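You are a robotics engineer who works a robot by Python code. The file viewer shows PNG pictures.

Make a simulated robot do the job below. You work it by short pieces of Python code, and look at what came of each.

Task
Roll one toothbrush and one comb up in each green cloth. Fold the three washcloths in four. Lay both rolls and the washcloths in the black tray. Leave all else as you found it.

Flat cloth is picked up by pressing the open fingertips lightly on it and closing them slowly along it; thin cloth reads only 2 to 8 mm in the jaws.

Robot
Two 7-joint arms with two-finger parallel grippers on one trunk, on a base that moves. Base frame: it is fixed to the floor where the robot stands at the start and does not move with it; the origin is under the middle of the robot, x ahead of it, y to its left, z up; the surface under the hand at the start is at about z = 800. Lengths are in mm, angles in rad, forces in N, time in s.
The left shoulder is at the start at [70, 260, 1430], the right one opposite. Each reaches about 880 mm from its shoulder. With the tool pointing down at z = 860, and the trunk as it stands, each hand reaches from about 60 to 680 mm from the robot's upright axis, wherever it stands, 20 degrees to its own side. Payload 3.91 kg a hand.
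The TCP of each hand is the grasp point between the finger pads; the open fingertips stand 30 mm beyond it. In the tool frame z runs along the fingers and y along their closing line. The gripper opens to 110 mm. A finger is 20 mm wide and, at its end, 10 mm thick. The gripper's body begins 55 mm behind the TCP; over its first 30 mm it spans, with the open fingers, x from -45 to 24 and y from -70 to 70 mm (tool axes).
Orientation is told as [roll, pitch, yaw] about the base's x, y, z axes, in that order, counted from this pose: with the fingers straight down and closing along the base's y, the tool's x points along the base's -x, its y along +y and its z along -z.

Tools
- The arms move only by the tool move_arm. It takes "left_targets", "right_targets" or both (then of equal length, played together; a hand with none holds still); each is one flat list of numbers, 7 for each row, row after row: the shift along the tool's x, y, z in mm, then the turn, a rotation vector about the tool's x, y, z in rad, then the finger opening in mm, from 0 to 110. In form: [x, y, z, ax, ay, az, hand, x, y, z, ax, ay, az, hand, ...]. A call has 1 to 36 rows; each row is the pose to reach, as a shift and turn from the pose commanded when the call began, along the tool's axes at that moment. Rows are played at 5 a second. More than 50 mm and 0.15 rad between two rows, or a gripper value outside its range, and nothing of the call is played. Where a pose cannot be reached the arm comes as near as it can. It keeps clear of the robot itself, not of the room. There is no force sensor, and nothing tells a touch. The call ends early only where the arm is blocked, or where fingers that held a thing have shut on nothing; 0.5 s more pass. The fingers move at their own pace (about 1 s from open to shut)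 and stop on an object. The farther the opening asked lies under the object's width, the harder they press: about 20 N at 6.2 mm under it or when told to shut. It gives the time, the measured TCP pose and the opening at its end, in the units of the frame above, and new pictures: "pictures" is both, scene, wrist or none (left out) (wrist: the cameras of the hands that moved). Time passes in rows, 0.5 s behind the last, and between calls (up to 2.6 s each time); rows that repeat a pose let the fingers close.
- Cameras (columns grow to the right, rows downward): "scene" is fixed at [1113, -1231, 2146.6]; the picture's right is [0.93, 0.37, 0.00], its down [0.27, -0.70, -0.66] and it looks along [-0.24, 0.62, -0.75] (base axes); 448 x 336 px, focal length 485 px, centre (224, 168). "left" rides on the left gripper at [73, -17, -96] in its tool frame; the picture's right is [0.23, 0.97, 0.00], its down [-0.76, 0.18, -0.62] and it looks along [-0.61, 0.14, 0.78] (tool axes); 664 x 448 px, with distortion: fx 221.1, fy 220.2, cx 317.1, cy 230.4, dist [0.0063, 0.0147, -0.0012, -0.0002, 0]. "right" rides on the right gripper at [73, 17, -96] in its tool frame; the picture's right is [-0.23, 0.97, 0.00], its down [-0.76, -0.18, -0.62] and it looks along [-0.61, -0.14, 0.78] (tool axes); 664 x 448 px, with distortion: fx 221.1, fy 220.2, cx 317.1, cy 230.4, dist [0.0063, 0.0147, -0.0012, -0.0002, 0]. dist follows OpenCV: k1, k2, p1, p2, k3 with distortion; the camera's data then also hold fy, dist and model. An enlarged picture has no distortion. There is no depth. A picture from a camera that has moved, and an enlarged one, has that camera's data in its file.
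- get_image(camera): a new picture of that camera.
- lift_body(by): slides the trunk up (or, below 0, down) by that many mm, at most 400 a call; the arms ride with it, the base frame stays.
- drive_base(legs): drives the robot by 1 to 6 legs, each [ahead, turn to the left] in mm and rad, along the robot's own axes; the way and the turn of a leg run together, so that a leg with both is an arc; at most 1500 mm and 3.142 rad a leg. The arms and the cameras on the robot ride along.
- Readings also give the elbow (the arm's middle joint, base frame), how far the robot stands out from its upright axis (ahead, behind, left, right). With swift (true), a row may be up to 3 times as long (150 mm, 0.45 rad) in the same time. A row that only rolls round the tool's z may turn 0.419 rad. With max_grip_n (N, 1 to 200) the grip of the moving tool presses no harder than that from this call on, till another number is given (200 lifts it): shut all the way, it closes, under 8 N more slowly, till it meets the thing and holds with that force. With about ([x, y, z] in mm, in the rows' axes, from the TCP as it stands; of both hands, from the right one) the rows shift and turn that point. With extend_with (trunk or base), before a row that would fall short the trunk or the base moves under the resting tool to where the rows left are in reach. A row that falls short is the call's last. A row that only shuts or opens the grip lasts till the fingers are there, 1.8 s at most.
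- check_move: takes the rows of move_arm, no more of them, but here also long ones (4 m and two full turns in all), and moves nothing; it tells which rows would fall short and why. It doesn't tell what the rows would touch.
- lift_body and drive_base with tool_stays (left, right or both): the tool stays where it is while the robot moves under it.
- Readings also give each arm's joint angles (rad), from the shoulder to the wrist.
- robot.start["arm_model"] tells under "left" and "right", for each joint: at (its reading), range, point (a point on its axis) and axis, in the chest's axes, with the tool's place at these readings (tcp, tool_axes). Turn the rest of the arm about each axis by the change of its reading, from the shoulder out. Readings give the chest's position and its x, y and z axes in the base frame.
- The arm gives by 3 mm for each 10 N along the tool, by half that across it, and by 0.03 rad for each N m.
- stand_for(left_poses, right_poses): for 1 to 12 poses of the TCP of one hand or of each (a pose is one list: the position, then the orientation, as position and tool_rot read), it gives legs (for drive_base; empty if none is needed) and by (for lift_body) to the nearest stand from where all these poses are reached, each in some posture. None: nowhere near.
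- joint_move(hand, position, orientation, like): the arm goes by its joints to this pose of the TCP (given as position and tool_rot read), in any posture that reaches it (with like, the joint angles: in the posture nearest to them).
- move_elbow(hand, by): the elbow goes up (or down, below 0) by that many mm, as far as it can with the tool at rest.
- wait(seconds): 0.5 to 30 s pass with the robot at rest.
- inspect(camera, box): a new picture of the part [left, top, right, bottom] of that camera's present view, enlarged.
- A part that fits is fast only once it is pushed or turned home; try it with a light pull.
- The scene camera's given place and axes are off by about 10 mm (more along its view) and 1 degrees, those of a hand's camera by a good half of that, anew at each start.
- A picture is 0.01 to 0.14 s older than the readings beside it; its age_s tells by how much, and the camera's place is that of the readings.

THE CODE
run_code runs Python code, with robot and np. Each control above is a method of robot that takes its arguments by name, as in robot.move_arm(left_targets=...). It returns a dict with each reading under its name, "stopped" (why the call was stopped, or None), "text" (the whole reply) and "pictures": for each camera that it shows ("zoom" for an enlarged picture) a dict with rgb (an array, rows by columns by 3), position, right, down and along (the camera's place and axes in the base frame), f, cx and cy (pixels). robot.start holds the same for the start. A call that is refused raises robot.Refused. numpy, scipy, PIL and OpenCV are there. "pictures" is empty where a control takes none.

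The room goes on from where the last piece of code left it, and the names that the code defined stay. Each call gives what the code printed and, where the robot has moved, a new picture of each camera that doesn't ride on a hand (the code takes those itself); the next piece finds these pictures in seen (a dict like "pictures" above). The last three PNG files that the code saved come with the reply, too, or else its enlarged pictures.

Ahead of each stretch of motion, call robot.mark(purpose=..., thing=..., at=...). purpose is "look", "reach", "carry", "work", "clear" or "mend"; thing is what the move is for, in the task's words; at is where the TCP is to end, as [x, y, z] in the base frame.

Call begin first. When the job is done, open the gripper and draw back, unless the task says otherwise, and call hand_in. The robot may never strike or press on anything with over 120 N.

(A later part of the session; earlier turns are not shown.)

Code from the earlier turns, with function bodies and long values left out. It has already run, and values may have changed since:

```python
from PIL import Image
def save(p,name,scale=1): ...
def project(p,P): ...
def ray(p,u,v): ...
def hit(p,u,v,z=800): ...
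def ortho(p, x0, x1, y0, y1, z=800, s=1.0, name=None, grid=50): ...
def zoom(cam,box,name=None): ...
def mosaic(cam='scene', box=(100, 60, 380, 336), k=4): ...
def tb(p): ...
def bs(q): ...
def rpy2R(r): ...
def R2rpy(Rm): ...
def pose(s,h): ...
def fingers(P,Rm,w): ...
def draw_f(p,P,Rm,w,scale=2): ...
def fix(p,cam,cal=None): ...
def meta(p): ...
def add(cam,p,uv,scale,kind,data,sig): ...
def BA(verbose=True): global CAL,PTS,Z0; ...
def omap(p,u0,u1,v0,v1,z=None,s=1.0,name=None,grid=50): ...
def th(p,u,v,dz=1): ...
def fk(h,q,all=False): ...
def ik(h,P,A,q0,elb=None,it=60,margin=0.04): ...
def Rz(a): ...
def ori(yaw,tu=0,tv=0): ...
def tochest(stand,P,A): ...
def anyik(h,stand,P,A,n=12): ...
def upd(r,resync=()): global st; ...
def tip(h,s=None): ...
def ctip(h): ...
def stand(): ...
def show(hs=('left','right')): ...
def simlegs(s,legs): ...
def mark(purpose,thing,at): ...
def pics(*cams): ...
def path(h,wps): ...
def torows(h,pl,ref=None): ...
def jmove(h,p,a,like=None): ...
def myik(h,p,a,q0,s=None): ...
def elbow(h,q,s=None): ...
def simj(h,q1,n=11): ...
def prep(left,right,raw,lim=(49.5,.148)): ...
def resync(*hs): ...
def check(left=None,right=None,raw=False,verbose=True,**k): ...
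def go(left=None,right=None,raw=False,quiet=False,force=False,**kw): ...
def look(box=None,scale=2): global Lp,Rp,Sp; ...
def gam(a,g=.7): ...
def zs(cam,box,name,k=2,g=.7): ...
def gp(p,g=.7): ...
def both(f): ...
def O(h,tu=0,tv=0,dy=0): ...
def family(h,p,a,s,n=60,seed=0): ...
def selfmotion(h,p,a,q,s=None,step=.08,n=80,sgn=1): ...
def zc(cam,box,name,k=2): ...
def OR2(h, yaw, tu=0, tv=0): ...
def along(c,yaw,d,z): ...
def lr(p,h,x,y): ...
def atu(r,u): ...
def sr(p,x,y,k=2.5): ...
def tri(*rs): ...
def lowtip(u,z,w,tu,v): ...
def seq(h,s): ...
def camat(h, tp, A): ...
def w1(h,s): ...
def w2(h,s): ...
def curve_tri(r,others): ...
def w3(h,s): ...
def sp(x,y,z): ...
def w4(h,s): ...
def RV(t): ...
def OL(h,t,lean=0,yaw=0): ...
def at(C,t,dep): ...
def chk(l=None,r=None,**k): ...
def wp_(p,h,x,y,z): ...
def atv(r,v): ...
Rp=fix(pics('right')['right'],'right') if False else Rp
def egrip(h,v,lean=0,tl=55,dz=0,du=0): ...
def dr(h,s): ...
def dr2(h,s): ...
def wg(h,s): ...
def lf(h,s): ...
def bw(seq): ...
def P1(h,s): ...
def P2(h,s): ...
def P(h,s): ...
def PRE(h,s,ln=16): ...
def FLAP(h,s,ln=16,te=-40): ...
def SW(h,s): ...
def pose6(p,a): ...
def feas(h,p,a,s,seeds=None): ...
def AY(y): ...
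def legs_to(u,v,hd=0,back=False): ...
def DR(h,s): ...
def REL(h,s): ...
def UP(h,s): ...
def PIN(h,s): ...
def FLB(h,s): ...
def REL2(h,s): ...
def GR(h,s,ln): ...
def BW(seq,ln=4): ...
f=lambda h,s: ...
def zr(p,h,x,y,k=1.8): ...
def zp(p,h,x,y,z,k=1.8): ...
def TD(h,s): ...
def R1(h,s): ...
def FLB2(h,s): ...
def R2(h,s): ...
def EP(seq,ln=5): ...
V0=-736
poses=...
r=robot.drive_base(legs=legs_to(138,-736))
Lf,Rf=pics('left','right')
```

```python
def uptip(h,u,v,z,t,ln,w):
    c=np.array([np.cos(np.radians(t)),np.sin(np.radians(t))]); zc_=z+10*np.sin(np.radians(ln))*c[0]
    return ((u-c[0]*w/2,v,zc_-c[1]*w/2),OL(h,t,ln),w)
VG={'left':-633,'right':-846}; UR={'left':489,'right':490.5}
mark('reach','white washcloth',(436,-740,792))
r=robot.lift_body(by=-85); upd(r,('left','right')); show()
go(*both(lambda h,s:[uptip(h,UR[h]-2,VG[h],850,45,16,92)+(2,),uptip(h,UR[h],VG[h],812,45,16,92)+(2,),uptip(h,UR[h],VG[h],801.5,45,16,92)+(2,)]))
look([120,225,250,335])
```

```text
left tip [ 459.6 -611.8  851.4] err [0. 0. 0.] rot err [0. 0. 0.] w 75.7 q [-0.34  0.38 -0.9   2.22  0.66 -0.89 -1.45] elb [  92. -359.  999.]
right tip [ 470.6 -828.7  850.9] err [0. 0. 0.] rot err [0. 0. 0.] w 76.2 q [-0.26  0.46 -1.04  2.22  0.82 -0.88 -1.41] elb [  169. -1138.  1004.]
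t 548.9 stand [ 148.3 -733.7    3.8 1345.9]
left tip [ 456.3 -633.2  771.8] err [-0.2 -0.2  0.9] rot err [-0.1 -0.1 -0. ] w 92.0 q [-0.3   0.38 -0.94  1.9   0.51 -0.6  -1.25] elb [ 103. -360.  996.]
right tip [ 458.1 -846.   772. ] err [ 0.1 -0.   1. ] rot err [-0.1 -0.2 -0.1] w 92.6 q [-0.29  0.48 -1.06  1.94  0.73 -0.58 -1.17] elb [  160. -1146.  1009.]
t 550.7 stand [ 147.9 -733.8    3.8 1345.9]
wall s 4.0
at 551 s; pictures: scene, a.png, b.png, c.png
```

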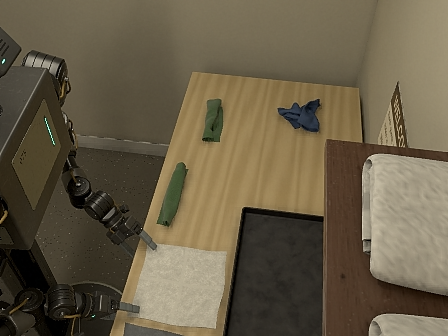

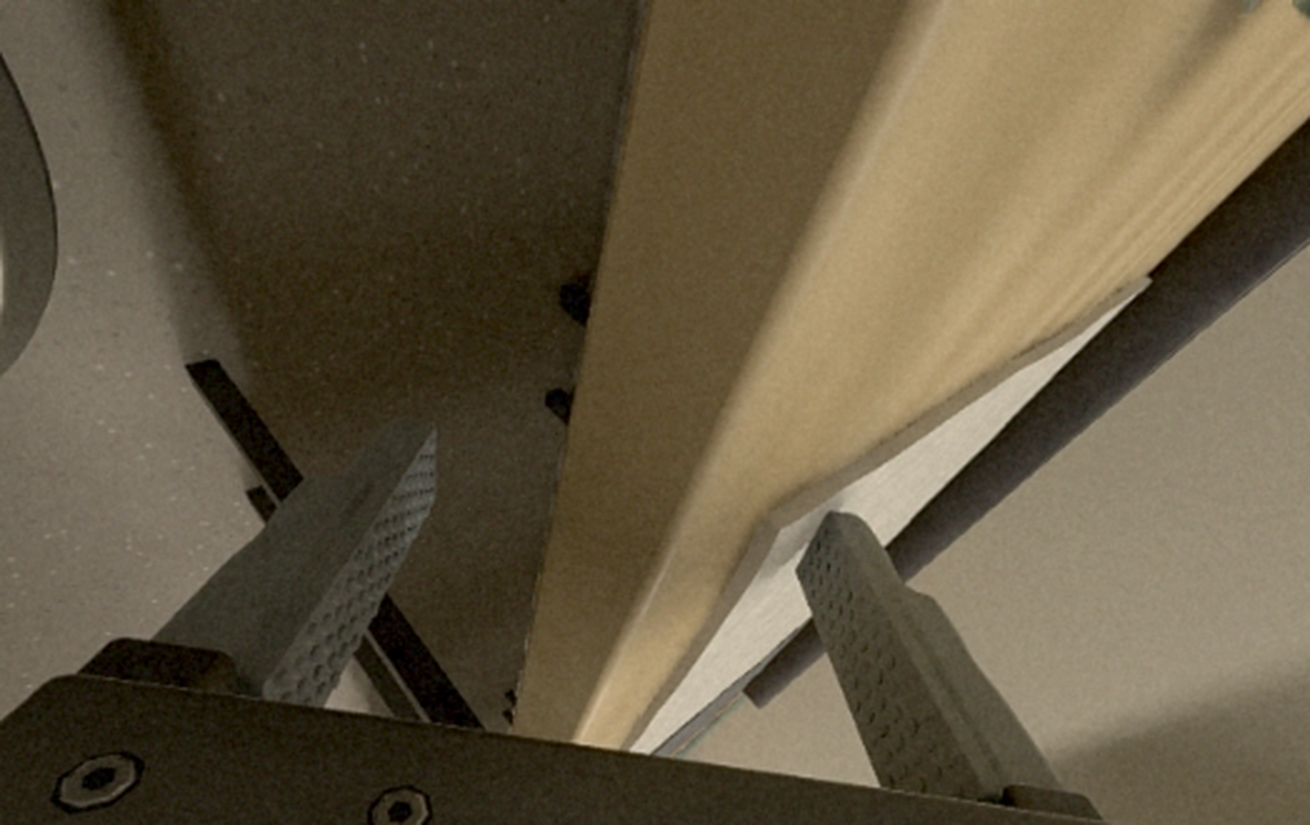

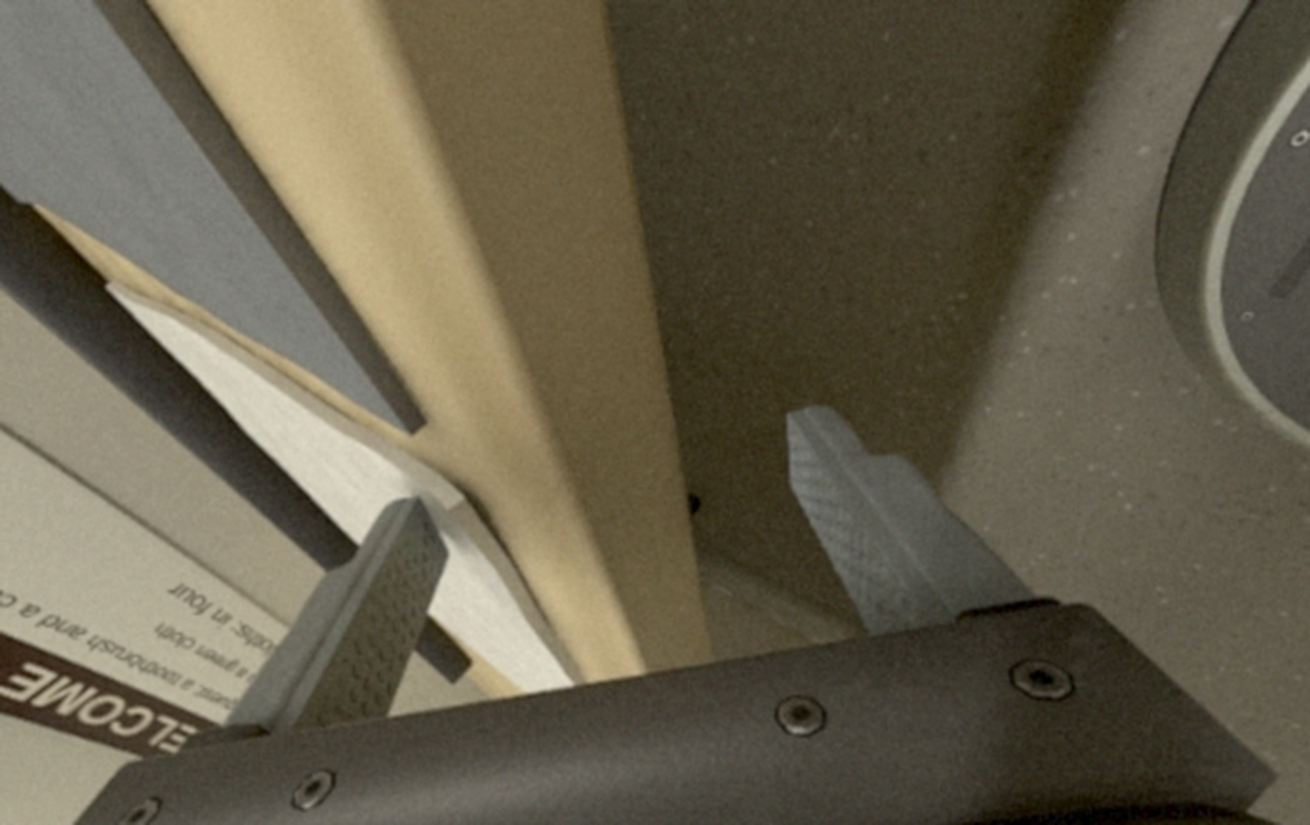

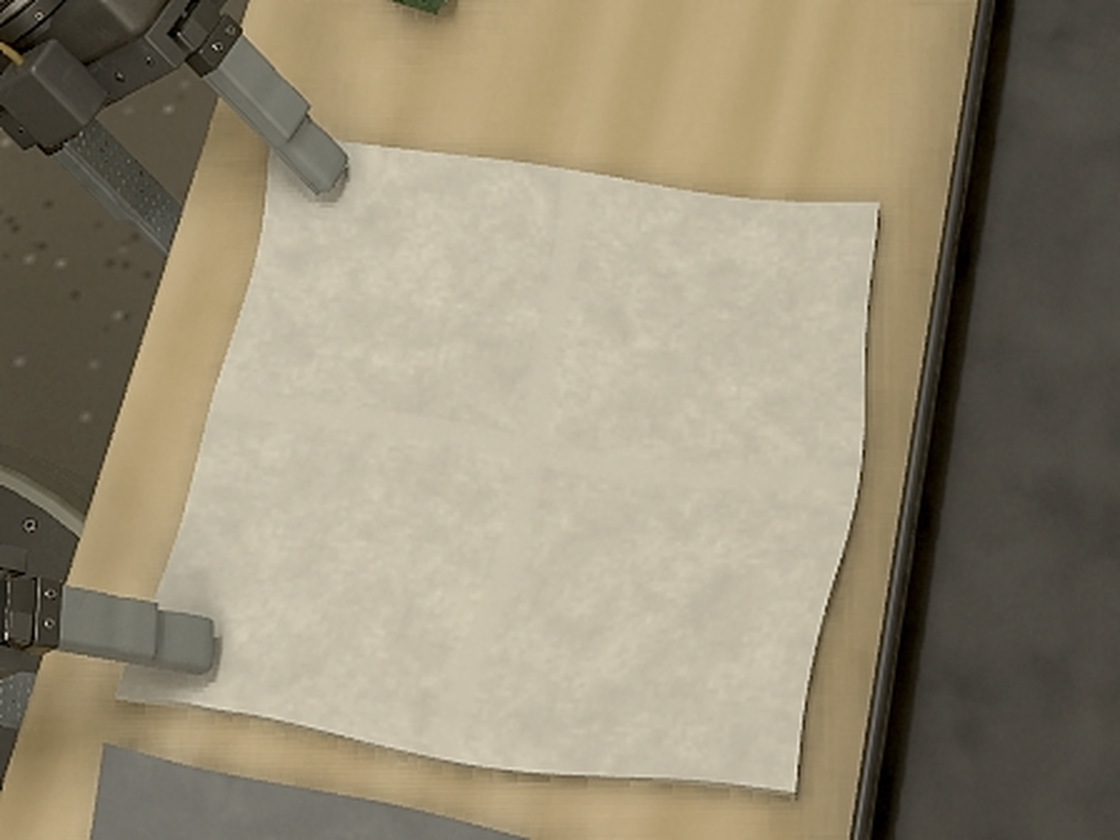

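```python
mark('work','white washcloth',(384,-740,792))
go(*both(lambda h,s:[uptip(h,UR[h]-1,VG[h],800.0,45,16,92)+(1,),uptip(h,UR[h]-26,VG[h],800.0,45,16,92)+(3,),uptip(h,UR[h]-52,VG[h],800.0,45,16,92)+(3,)]))
look([110,225,240,335])
```

```text
left tip [ 405.5 -632.7  770.8] err [1.  0.3 1.3] rot err [-0.  -0.4  0. ] w 92.8 q [-0.41  0.39 -0.98  1.93  0.59 -0.51 -1.32] elb [  64. -357. 1010.]
right tip [ 407.1 -845.9  771.2] err [1.1 0.1 1.7] rot err [-0.1 -0.5 -0.1] w 93.3 q [-0.4   0.48 -1.09  1.95  0.81 -0.48 -1.24] elb [  123. -1146.  1020.]
t 552.4 stand [ 147.8 -733.6    3.8 1345.9]
wall s 6.3
at 552 s; pictures: scene, a.png, b.png, c.png
```

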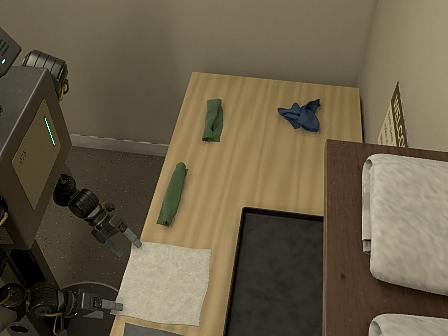

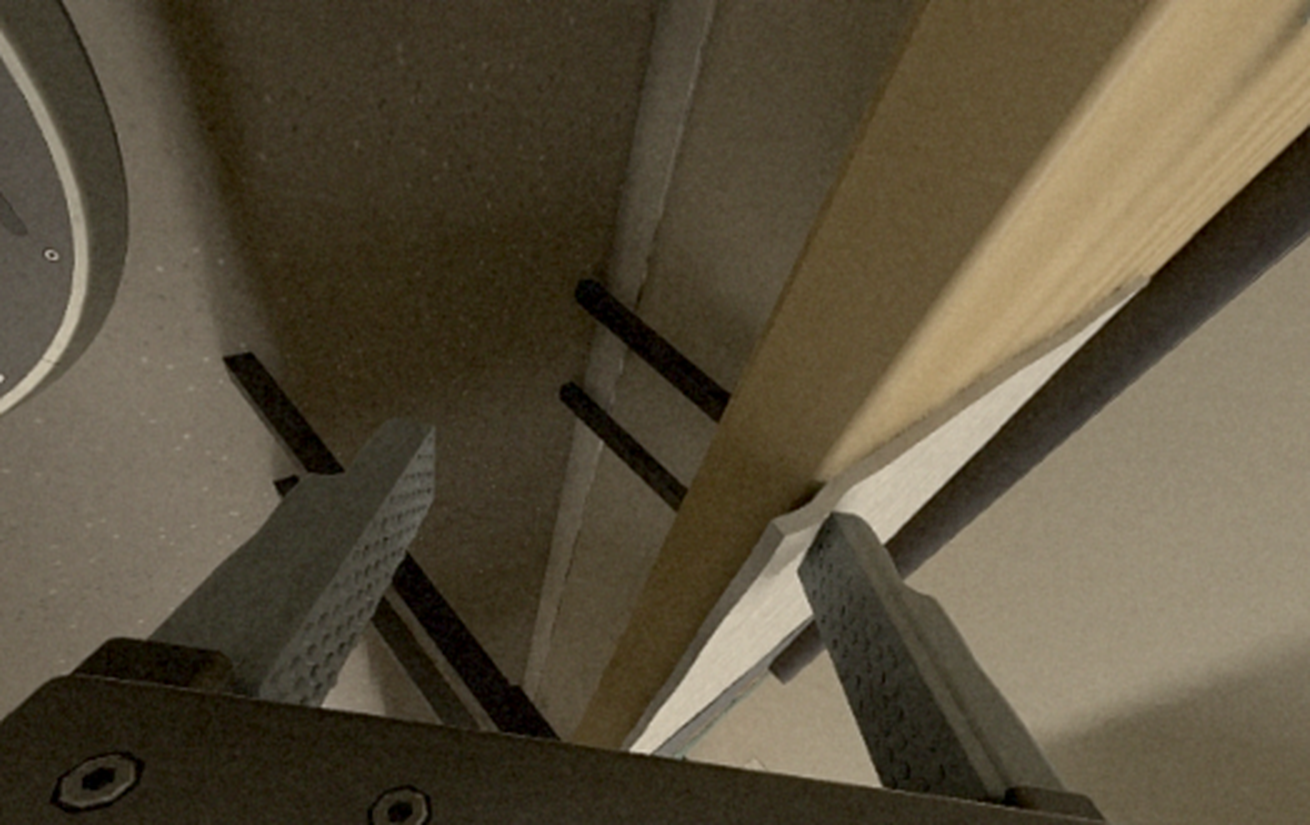

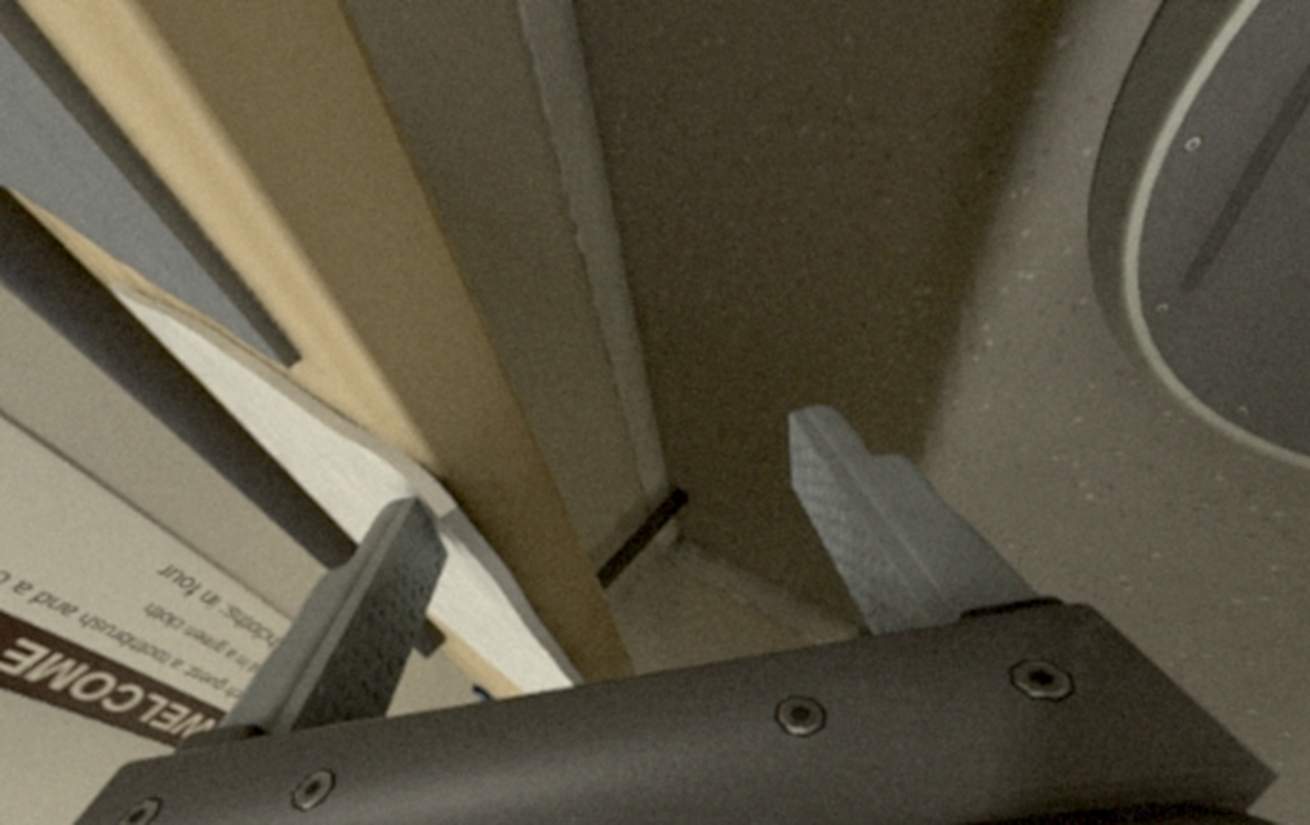

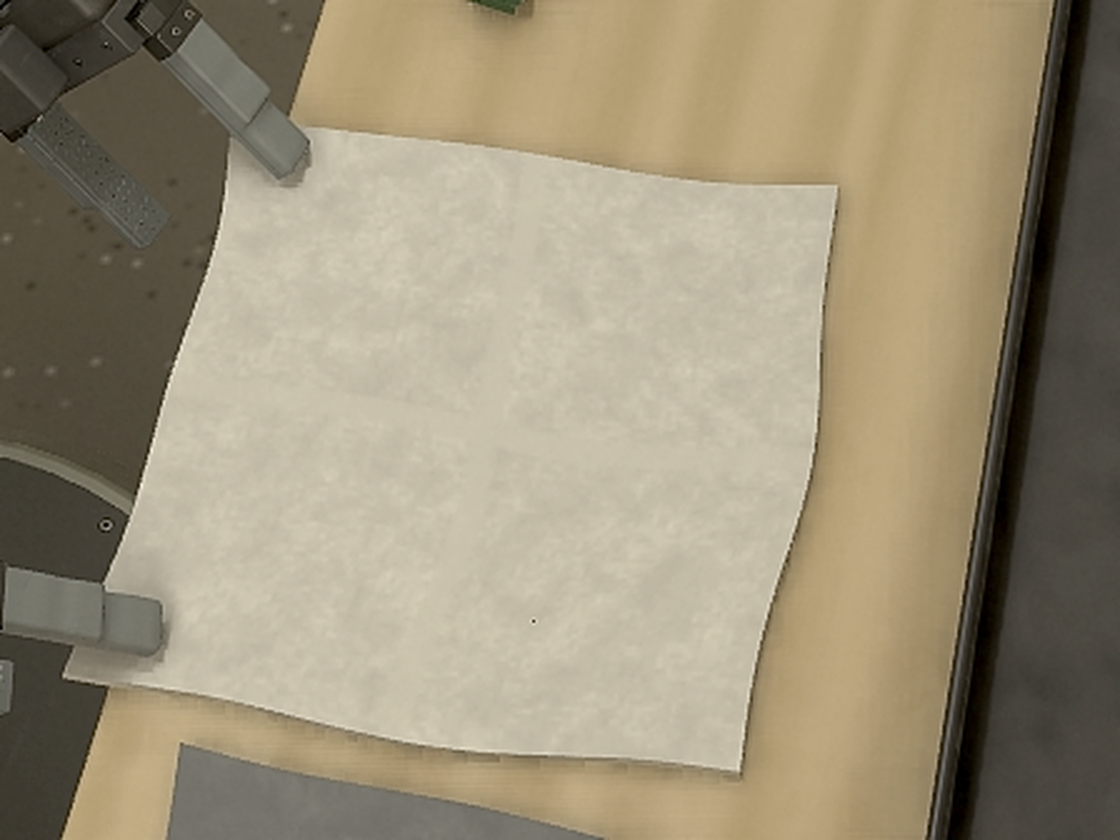

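```python
print([sp(*p,804) for p in [(230,150),(215,240),(165,400),(105,585),(63,676)]],[sp(*p,804) for p in [(838,186),(828,250),(812,470),(750,680),(741,772)]])
def eg2(h,v,ul=426,dz=0,ln=16):
    f=lambda u,z,w,t:(lowtip(u,z+dz,w,t,v),OL(h,t,ln),w)
    return [f(ul-27,765,60,50)+(2,),f(ul-3,783,34,55)+(2,),f(ul,793,18,55)+(1,),f(ul,799,8,55)+(1,),f(ul,802.5,0,55)+(1,),f(ul,802.5,0,55)+(1,)]
mark('reach','white washcloth',(402,-740,819))
go(*both(lambda h,s:[uptip(h,UR[h]-52,VG[h],806,45,16,88)+(1,)]+eg2(h,VG[h])),max_grip_n=14)
look([110,225,240,335])
```

```text
[array([ 412.7, -628.7,  804. ]), array([ 418.4, -672.8,  804. ]), array([ 418.7, -748.5,  804. ]), array([ 418.1, -830.4,  804. ]), array([ 413.1, -869.2,  804. ])] [array([ 672.5, -608. ,  804. ]), array([ 673.3, -639.6,  804. ]), array([ 683.3, -740.8,  804. ]), array([ 674.4, -832.1,  804. ]), array([ 677.5, -868.8,  804. ])]
left tip [ 427.  -633.1  804.3] err [ 1.  -0.1  1.8] rot err [ 0.  -0.3  0. ] w 3.4 q [-0.42  0.39 -0.98  1.95  0.65 -0.36 -1.41] elb [  62. -359. 1010.]
right tip [ 427.  -845.2  804.1] err [1.  0.8 1.6] rot err [ 0.1 -0.3  0.1] w 3.4 q [-0.4   0.48 -1.12  1.96  0.89 -0.32 -1.33] elb [  121. -1145.  1020.]
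t 555.5 stand [ 148.1 -733.7    3.8 1346. ]
wall s 10.5
at 556 s; pictures: scene, a.png, b.png, c.png
```

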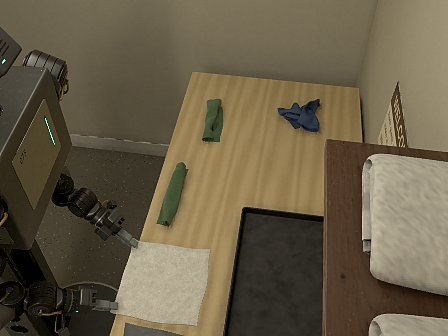

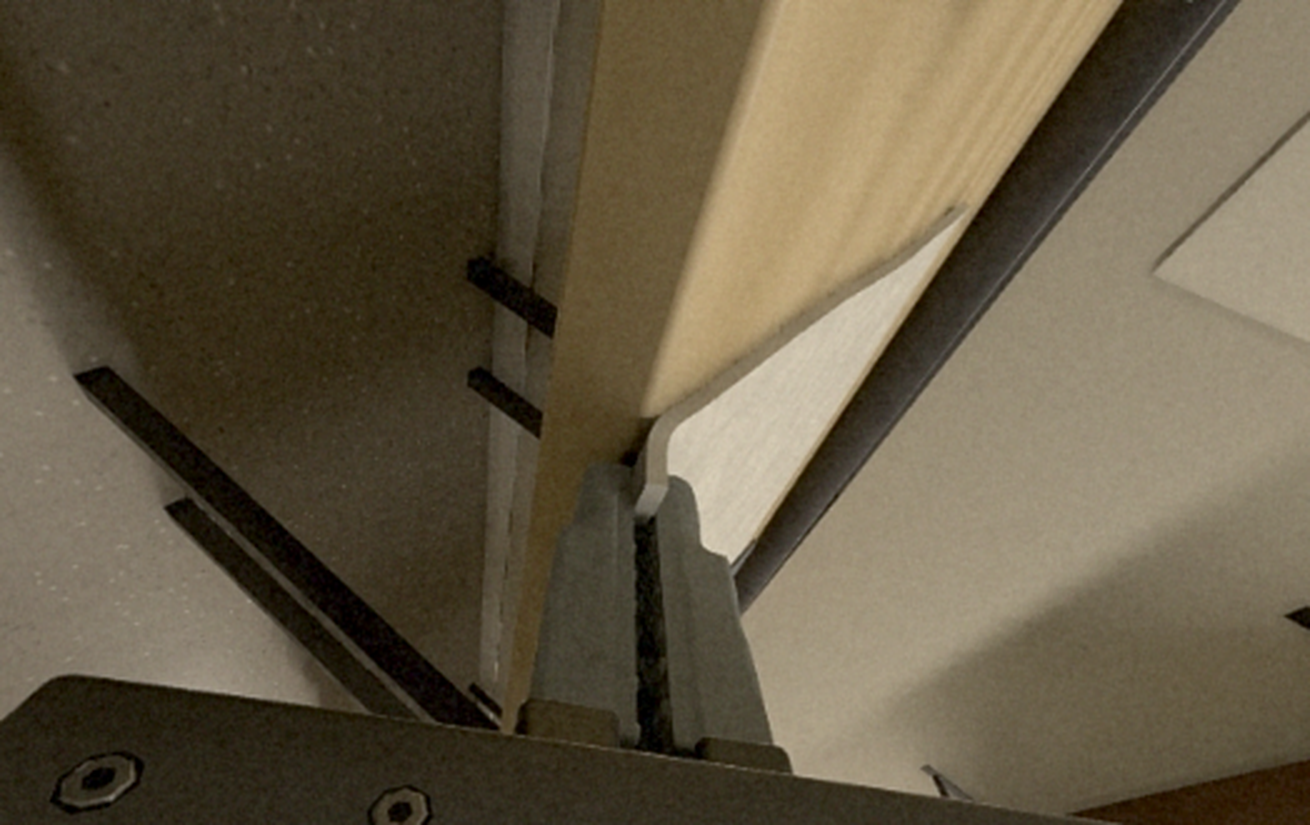

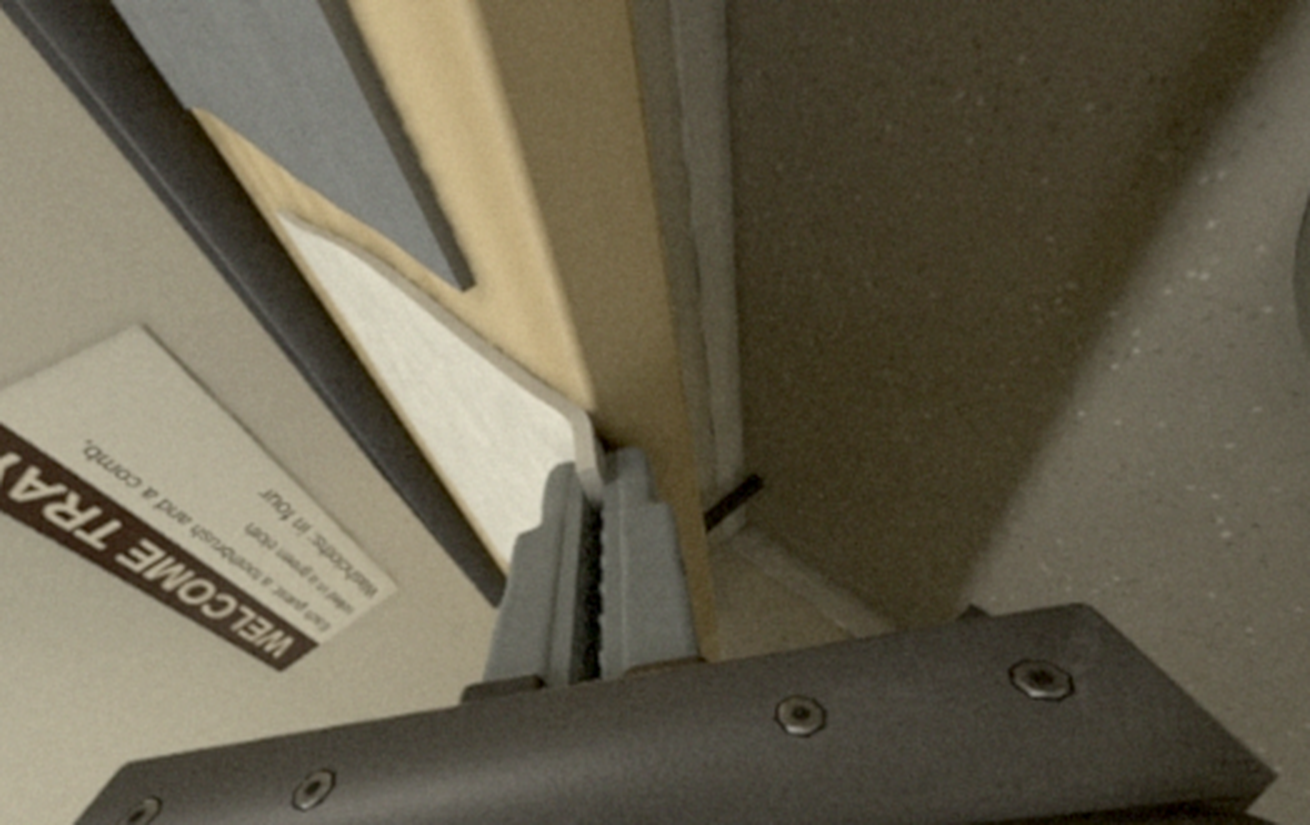

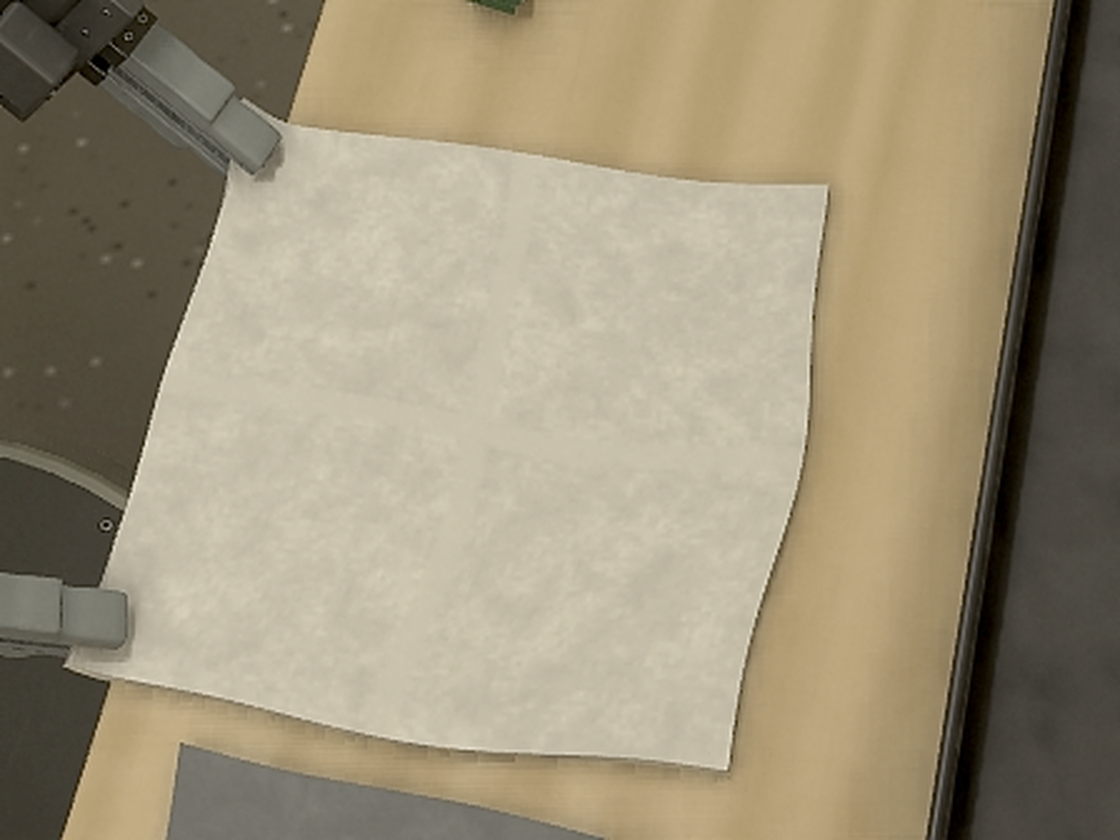

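```python
def F1(h,s,du=0,dv=0,uf=None):
    pts=[(428,810,54,16,1,0),(445,835,48,16,2,.1),(480,872,34,16,2,.3),(530,895,14,15,3,.5),(585,885,-5,14,3,.75),(630,852,-17,13,2,1),(650,821,-22,12,2,1)]
    return [((u+k*du,VG[h]+k*dv,z),OL(h,t,ln),0,n) for u,z,t,ln,n,k in pts]
W=both(lambda h,s:F1(h,s,du={'left':0,'right':2}[h]))
print(chk(*W))
mark('work','white washcloth',(662,-740,849))
go(*W)
look([120,225,250,335])
```

```text
(False, '15 rows: left hand would fall short: row 11, 12, 13, 14, 15 (row 11: joint 6 at its end (1 is at the shoulder); short by 26.0 mm and 0.122 rad; another posture of the arm reaches the last pose; with extend_with the robot looks for a place from which the rows are in reach)\nright hand would fall short: row 10, 11, 12, 13, 14, 15 (row 10: joint 6 at its end (1 is at the shoulder); short by 11.0 mm and 0.052 rad; another posture of the arm reaches the last pose; with extend_with the robot looks for a place from which the rows are in reach)')
15 rows: left hand would fall short: row 11, 12, 13, 14, 15 (row 11: joint 6 at its end (1 is at the shoulder); short by 26.0 mm and 0.122 rad; another posture of the arm reaches the last pose; with extend_with the robot looks for a place from which the rows are in reach)
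right hand would fall short: row 10, 11, 12, 13, 14, 15 (row 10: joint 6 at its end (1 is at the shoulder); short by 11.0 mm and 0.052 rad; another posture of the arm reaches the last pose; with extend_with the robot looks for a place from which the rows are in reach)
Traceback (most recent call last):
  File "code268", line 7, in <module>
    go(*W)
    ~~^^^^
  File "code25", line 16, in go
    check(pls.get('left'),pls.get('right'),True); raise RuntimeError('not in reach, nothing moved')
                                                  ^^^^^^^^^^^^^^^^^^^^^^^^^^^^^^^^^^^^^^^^^^^^^^^^^
RuntimeError: not in reach, nothing moved
at 556 s; pictures: scene
```

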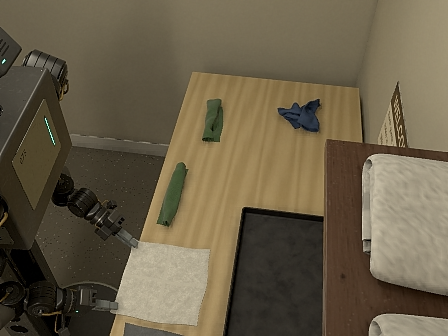

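```python
def F1v(h,s,ts,lns,du=0,dv=0,ns=(1,2,2,3,3,2,2)):
    pts=[(428,810,0),(445,835,.1),(480,872,.3),(530,895,.5),(585,885,.75),(630,852,1),(650,821,1)]
    return [((u+k*du,VG[h]+k*dv,z),OL(h,t,ln),0,n) for (u,z,k),t,ln,n in zip(pts,ts,lns,ns)]
for ts in [(54,48,34,14,-5,-17,-22),(54,48,36,22,8,-5,-12),(54,50,40,28,15,5,0),(54,40,20,0,-10,-17,-22),(50,30,10,-5,-15,-20,-22)]:
    for lns in [(16,)*7,(16,16,16,12,8,4,2),(16,18,22,26,28,28,28),(16,20,28,36,40,36,30)]:
        ok,t=chk(*both(lambda h,s:F1v(h,s,ts,lns)))
        print(ts,lns,ok,'' if ok else [l[:110] for l in t.split('\n')])
```

```text
(54, 48, 34, 14, -5, -17, -22) (16, 16, 16, 16, 16, 16, 16) False ["15 rows: left hand would fall short: row 10, 11, 12, 13, 14, 15 (row 10: the arm would meet the robot's body; ", 'right hand would fall short: row 10, 11, 12, 13, 14, 15 (row 10: joint 6 at its end (1 is at the shoulder); sh']
(54, 48, 34, 14, -5, -17, -22) (16, 16, 16, 12, 8, 4, 2) False ['15 rows: left hand would fall short: row 10, 11, 12, 13, 14, 15 (row 10: joint 6 at its end (1 is at the shoul', 'right hand would fall short: row 10, 11, 12, 13, 14, 15 (row 10: joint 6 at its end (1 is at the shoulder); sh']
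(54, 48, 34, 14, -5, -17, -22) (16, 18, 22, 26, 28, 28, 28) True 
(54, 48, 34, 14, -5, -17, -22) (16, 20, 28, 36, 40, 36, 30) True 
(54, 48, 36, 22, 8, -5, -12) (16, 16, 16, 16, 16, 16, 16) False ["15 rows: left hand would fall short: row 13, 15 (row 13: the arm would meet the robot's body; short by 29.0 mm"]
(54, 48, 36, 22, 8, -5, -12) (16, 16, 16, 12, 8, 4, 2) False ["15 rows: right hand would fall short: row 7, 8, 9, 10, 11, 12, 13, 14, 15 (row 7: the arm can't take that pose"]
(54, 48, 36, 22, 8, -5, -12) (16, 18, 22, 26, 28, 28, 28) True 
(54, 48, 36, 22, 8, -5, -12) (16, 20, 28, 36, 40, 36, 30) True 
(54, 50, 40, 28, 15, 5, 0) (16, 16, 16, 16, 16, 16, 16) False ["15 rows: left hand would fall short: row 13, 15 (row 13: the arm would meet the robot's body; short by 9.0 mm "]
(54, 50, 40, 28, 15, 5, 0) (16, 16, 16, 12, 8, 4, 2) False ["15 rows: left hand would fall short: row 7, 8, 9, 10, 11, 12, 13, 14, 15 (row 7: the arm can't take that pose ", "right hand would fall short: row 7, 8, 9, 10, 11, 12, 13, 14, 15 (row 7: the arm can't take that pose from thi"]
(54, 50, 40, 28, 15, 5, 0) (16, 18, 22, 26, 28, 28, 28) True 
(54, 50, 40, 28, 15, 5, 0) (16, 20, 28, 36, 40, 36, 30) True 
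(54, 40, 20, 0, -10, -17, -22) (16, 16, 16, 16, 16, 16, 16) False ["17 rows: left hand would fall short: row 10, 11, 12, 13, 14, 15, 16, 17 (row 10: the arm would meet the robot'", 'right hand would fall short: row 10, 11, 12, 13, 14, 15, 16, 17 (row 10: joint 6 at its end (1 is at the shoul']
(54, 40, 20, 0, -10, -17, -22) (16, 16, 16, 12, 8, 4, 2) False ['17 rows: left hand would fall short: row 10, 11, 12, 13, 14, 15, 16, 17 (row 10: joint 6 at its end (1 is at t', 'right hand would fall short: row 10, 11, 12, 13, 14, 15, 16, 17 (row 10: joint 6 at its end (1 is at the shoul']
(54, 40, 20, 0, -10, -17, -22) (16, 18, 22, 26, 28, 28, 28) False ["17 rows: left hand would fall short: row 6 (row 6: the arm can't take that pose from this posture; short by 7.", "right hand would fall short: row 7 (row 7: the arm can't take that pose from this posture; short by 17.0 mm an"]
(54, 40, 20, 0, -10, -17, -22) (16, 20, 28, 36, 40, 36, 30) True 
(50, 30, 10, -5, -15, -20, -22) (16, 16, 16, 16, 16, 16, 16) False ['17 rows: left hand would fall short: row 9, 10, 11, 12, 13, 14, 15, 16, 17 (row 9: the arm would meet the robo', "right hand would fall short: row 5, 6, 7, 8, 9, 10, 11, 12, 13, 14, 15 (row 5: the arm can't take that pose fr"]
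(50, 30, 10, -5, -15, -20, -22) (16, 16, 16, 12, 8, 4, 2) False ['17 rows: left hand would fall short: row 9, 10, 11, 12, 13, 14, 15, 16, 17 (row 9: the arm would meet the robo', "right hand would fall short: row 5, 6, 7, 8, 9, 10, 11, 12, 13, 14, 15, 16 (row 5: the arm can't take that pos"]
(50, 30, 10, -5, -15, -20, -22) (16, 18, 22, 26, 28, 28, 28) False ["17 rows: left hand would fall short: row 5 (row 5: the arm can't take that pose from this posture; short by 7.", "right hand would fall short: row 5, 6, 7, 8 (row 5: the arm can't take that pose from this posture; short by 6"]
(50, 30, 10, -5, -15, -20, -22) (16, 20, 28, 36, 40, 36, 30) True
at 556 s; pictures: scene
```

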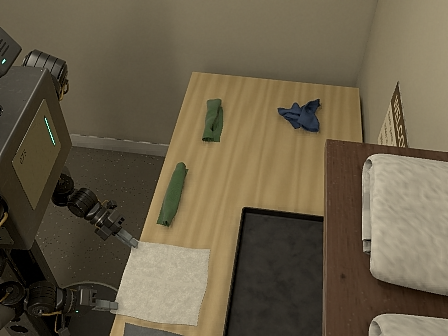

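```python
for ts in [(54,48,34,14,-5,-17,-22),(54,48,36,20,3,-12,-20)]:
    for lns in [(16,18,22,26,26,20,16),(16,19,25,30,28,22,16),(16,20,28,32,28,22,18),(16,17,20,22,22,19,16)]:
        def Wf(h,s):
            w=F1v(h,s,ts,lns); p,A,_,_=w[-1]
            return w+[((p[0]+10,p[1],p[2]+3),A,16,2),((p[0]+32,p[1],p[2]+18),OL(h,-14,16),24,2)]
        ok,t=chk(*both(Wf))
        print(ts,lns,ok,'' if ok else [l[:130] for l in t.split('\n')])
```

```text
(54, 48, 34, 14, -5, -17, -22) (16, 18, 22, 26, 26, 20, 16) True 
(54, 48, 34, 14, -5, -17, -22) (16, 19, 25, 30, 28, 22, 16) True 
(54, 48, 34, 14, -5, -17, -22) (16, 20, 28, 32, 28, 22, 18) True 
(54, 48, 34, 14, -5, -17, -22) (16, 17, 20, 22, 22, 19, 16) False ["19 rows: left hand would fall short: row 6, 7, 8, 9 (row 6: the arm can't take that pose from this posture; short by 19.0 mm and 0", "right hand would fall short: row 6, 7, 8 (row 6: the arm can't take that pose from this posture; short by 9.0 mm and 0.052 rad; an"]
(54, 48, 36, 20, 3, -12, -20) (16, 18, 22, 26, 26, 20, 16) True 
(54, 48, 36, 20, 3, -12, -20) (16, 19, 25, 30, 28, 22, 16) True 
(54, 48, 36, 20, 3, -12, -20) (16, 20, 28, 32, 28, 22, 18) True 
(54, 48, 36, 20, 3, -12, -20) (16, 17, 20, 22, 22, 19, 16) False ["19 rows: left hand would fall short: row 6 (row 6: the arm can't take that pose from this posture; short by 7.0 mm and 0.035 rad; "]
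at 556 s; pictures: scene
```

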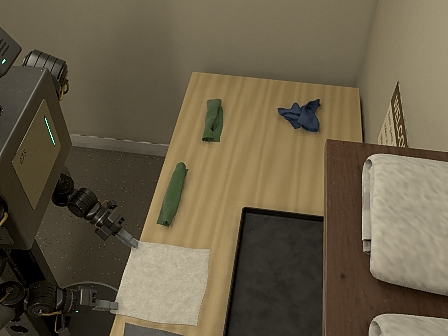

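```python
TS=(54,48,36,20,3,-12,-20); LS=(16,19,24,28,27,21,16)
W=both(lambda h,s:F1v(h,s,TS,LS,du={'left':0,'right':2}[h]))
mark('work','white washcloth',(661,-740,849))
go(*W)
look([120,225,250,335])
```

```text
left tip [ 650.2 -632.8  821.4] err [0.2 0.2 0.4] rot err [-0.2 -0.1  0. ] w 3.1 q [ 1.17  0.02 -1.74  0.68 -1.27  0.32  0.63] elb [ 549. -468. 1194.]
right tip [ 651.9 -844.9  821.4] err [-0.1  1.1  0.4] rot err [-0.1 -0.1  0.2] w 3.1 q [ 1.14  0.31 -1.64  1.02 -1.23  0.2   0.79] elb [  576. -1053.  1190.]
t 559.3 stand [ 147.9 -733.5    3.8 1346.3]
wall s 15.9
at 559 s; pictures: scene, a.png, b.png, c.png
```

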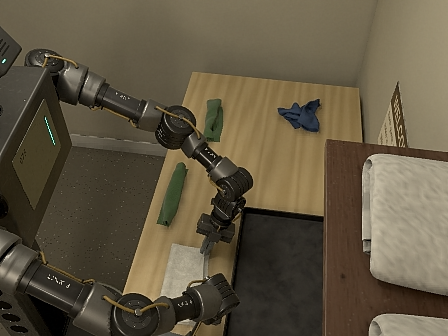

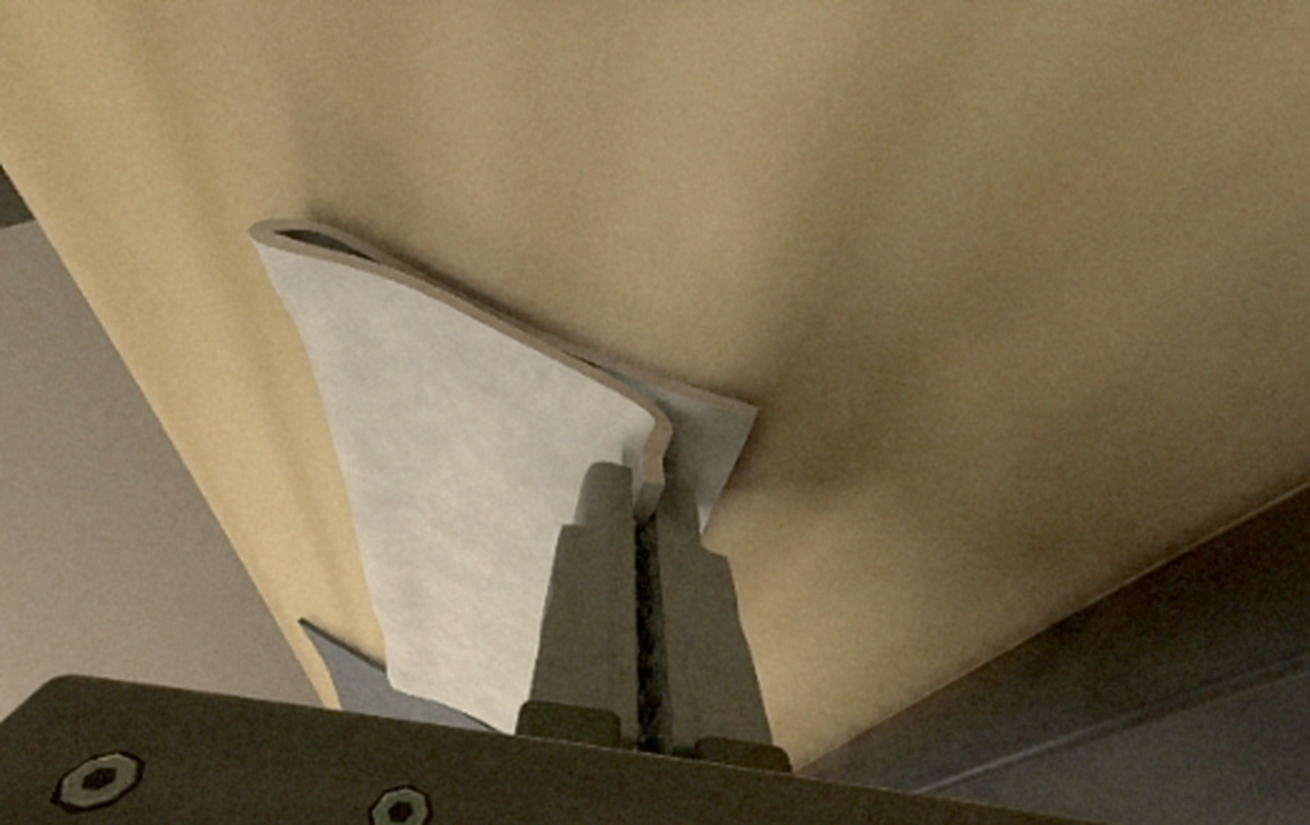

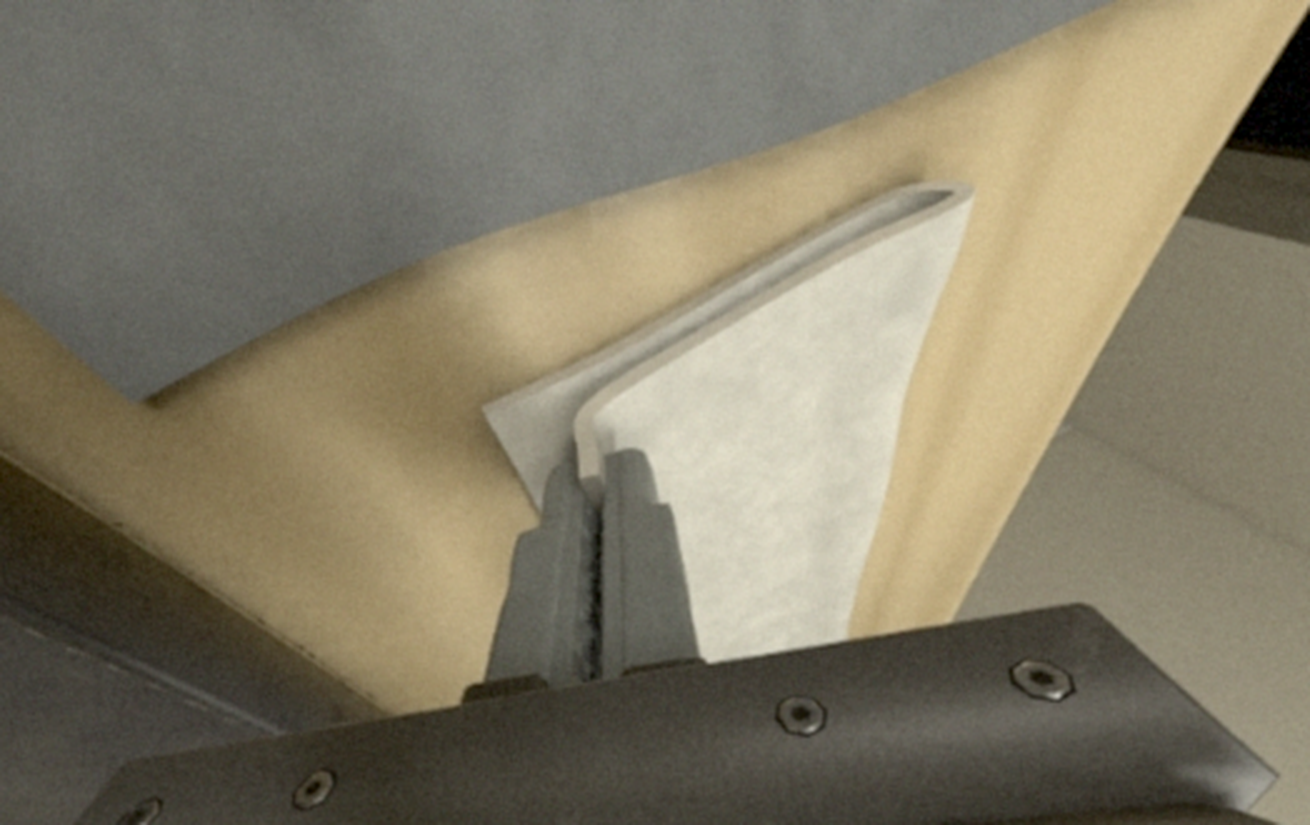

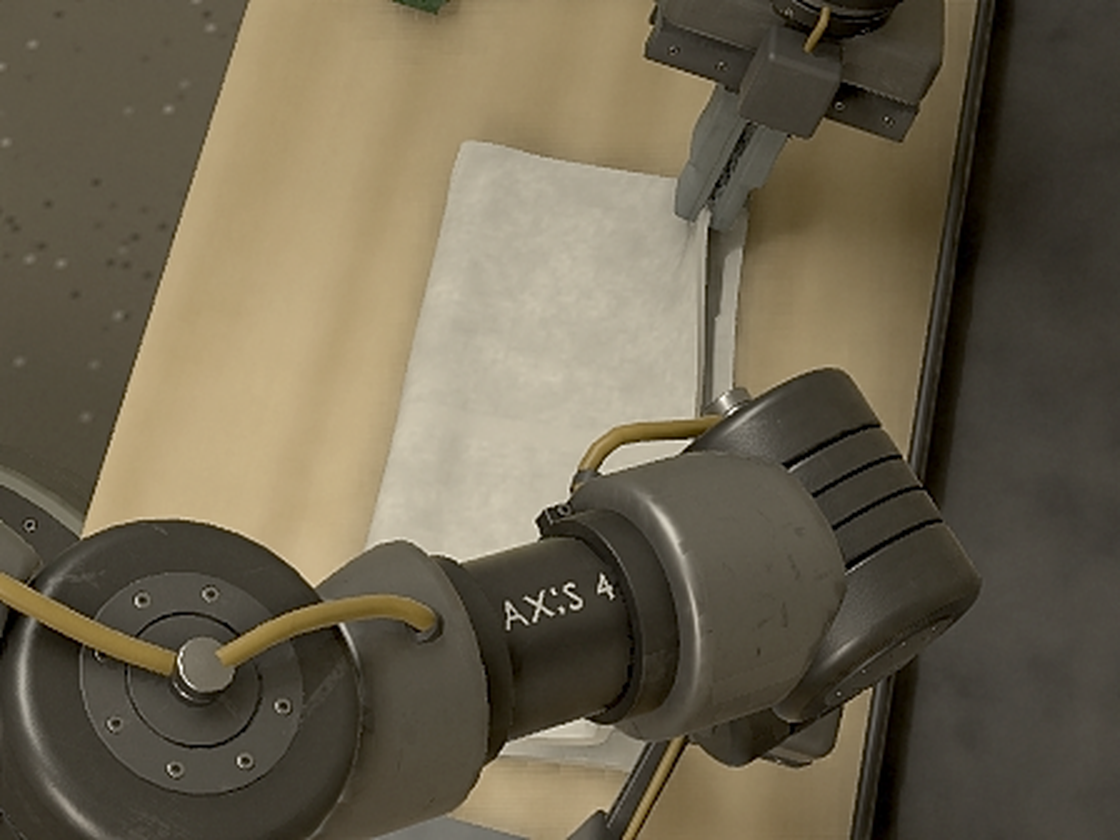

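```python
print('fold L',wp_(Lp,'left',249,232,807),sp(460,148,807),'fold R',wp_(Rp,'right',974,189,807),'mid',sp(410,370,807),sp(372,535,807))
print('bottom corners',wp_(Lp,'left',757,407,804),wp_(Rp,'right',483,407,804))
print('side L top',wp_(Lp,'left',450,305,808.5),wp_(Lp,'left',600,385,810),'bottom',wp_(Lp,'left',690,388,804))
print('side R top',wp_(Rp,'right',750,315,808.5),wp_(Rp,'right',620,390,810),'bottom',wp_(Rp,'right',560,375,804),wp_(Rp,'right',750,270,804))
```

```text
fold L [ 531.6 -619.1  807. ] [ 542.5 -610.2  807. ] fold R [ 535.2 -867.7  807. ] mid [ 545.1 -717.6  807. ] [ 546.5 -791.3  807. ]
bottom corners [ 665.5 -604.8  804. ] [ 669.8 -869.4  804. ]
side L top [ 590.7 -611.6  808.5] [ 631.2 -612.7  810. ] bottom [ 650.2 -607.5  804. ]
side R top [ 600.3 -864.1  808.5] [ 637.9 -861.6  810. ] bottom [ 649.8 -868.5  804. ] [ 597.3 -872.3  804. ]
at 559 s; pictures: none, as the robot has not moved
```

```python
VC=-712
Lw=[((650,-633,822),OL('left',-20,16),20,2),((660,-628,848),OL('left',-18,16),28,2),((600,-620,885),OL('left',2,22),36,3),((490,-635,885),OL('left',28,24),42,4),((420,-660,850),OL('left',47,18),46,3),((388,VC+42,820),OL('left',55,16),50,2)]
Rw=[((652,-846,822),OL('right',-20,16),20,2),((662,-851,848),OL('right',-18,16),28,2),((640,-815,872),OL('right',-8,10,-24),56,3),((615,-765,865),OL('right',0,4,-58),90,4),((607,-740,842),OL('right',0,0,-80),110,3),((607,-737,826),OL('right',0,0,-90),110,2)]
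print(np.round(OL('right',0,0,-90)-ori(0),3))
print(chk(Lw,Rw))
mark('reach','white washcloth',(607,-737,856))
go(Lw,Rw)
look([120,225,250,335])
```

```text
[[0. 0. 0.]
 [0. 0. 0.]
 [0. 0. 0.]]
(True, '18 rows: every row is in reach')
left tip [ 388.6 -669.9  820.7] err [0.6 0.1 0.7] rot err [0.  0.1 0.2] w 50.4 q [-0.26  0.39 -1.43  1.96  1.08 -0.39 -1.46] elb [ 104. -360.  996.]
right tip [ 607.2 -736.1  826.2] err [0.2 0.9 0.2] rot err [-0.3  0.2  0.3] w 110.0 q [ 1.16  0.06 -1.74  1.36 -1.3  -0.36  2.92] elb [ 580. -957. 1190.]
t 565.3 stand [ 148.5 -733.6    3.8 1346.7]
wall s 14.6
at 565 s; pictures: scene, a.png, b.png, c.png
```

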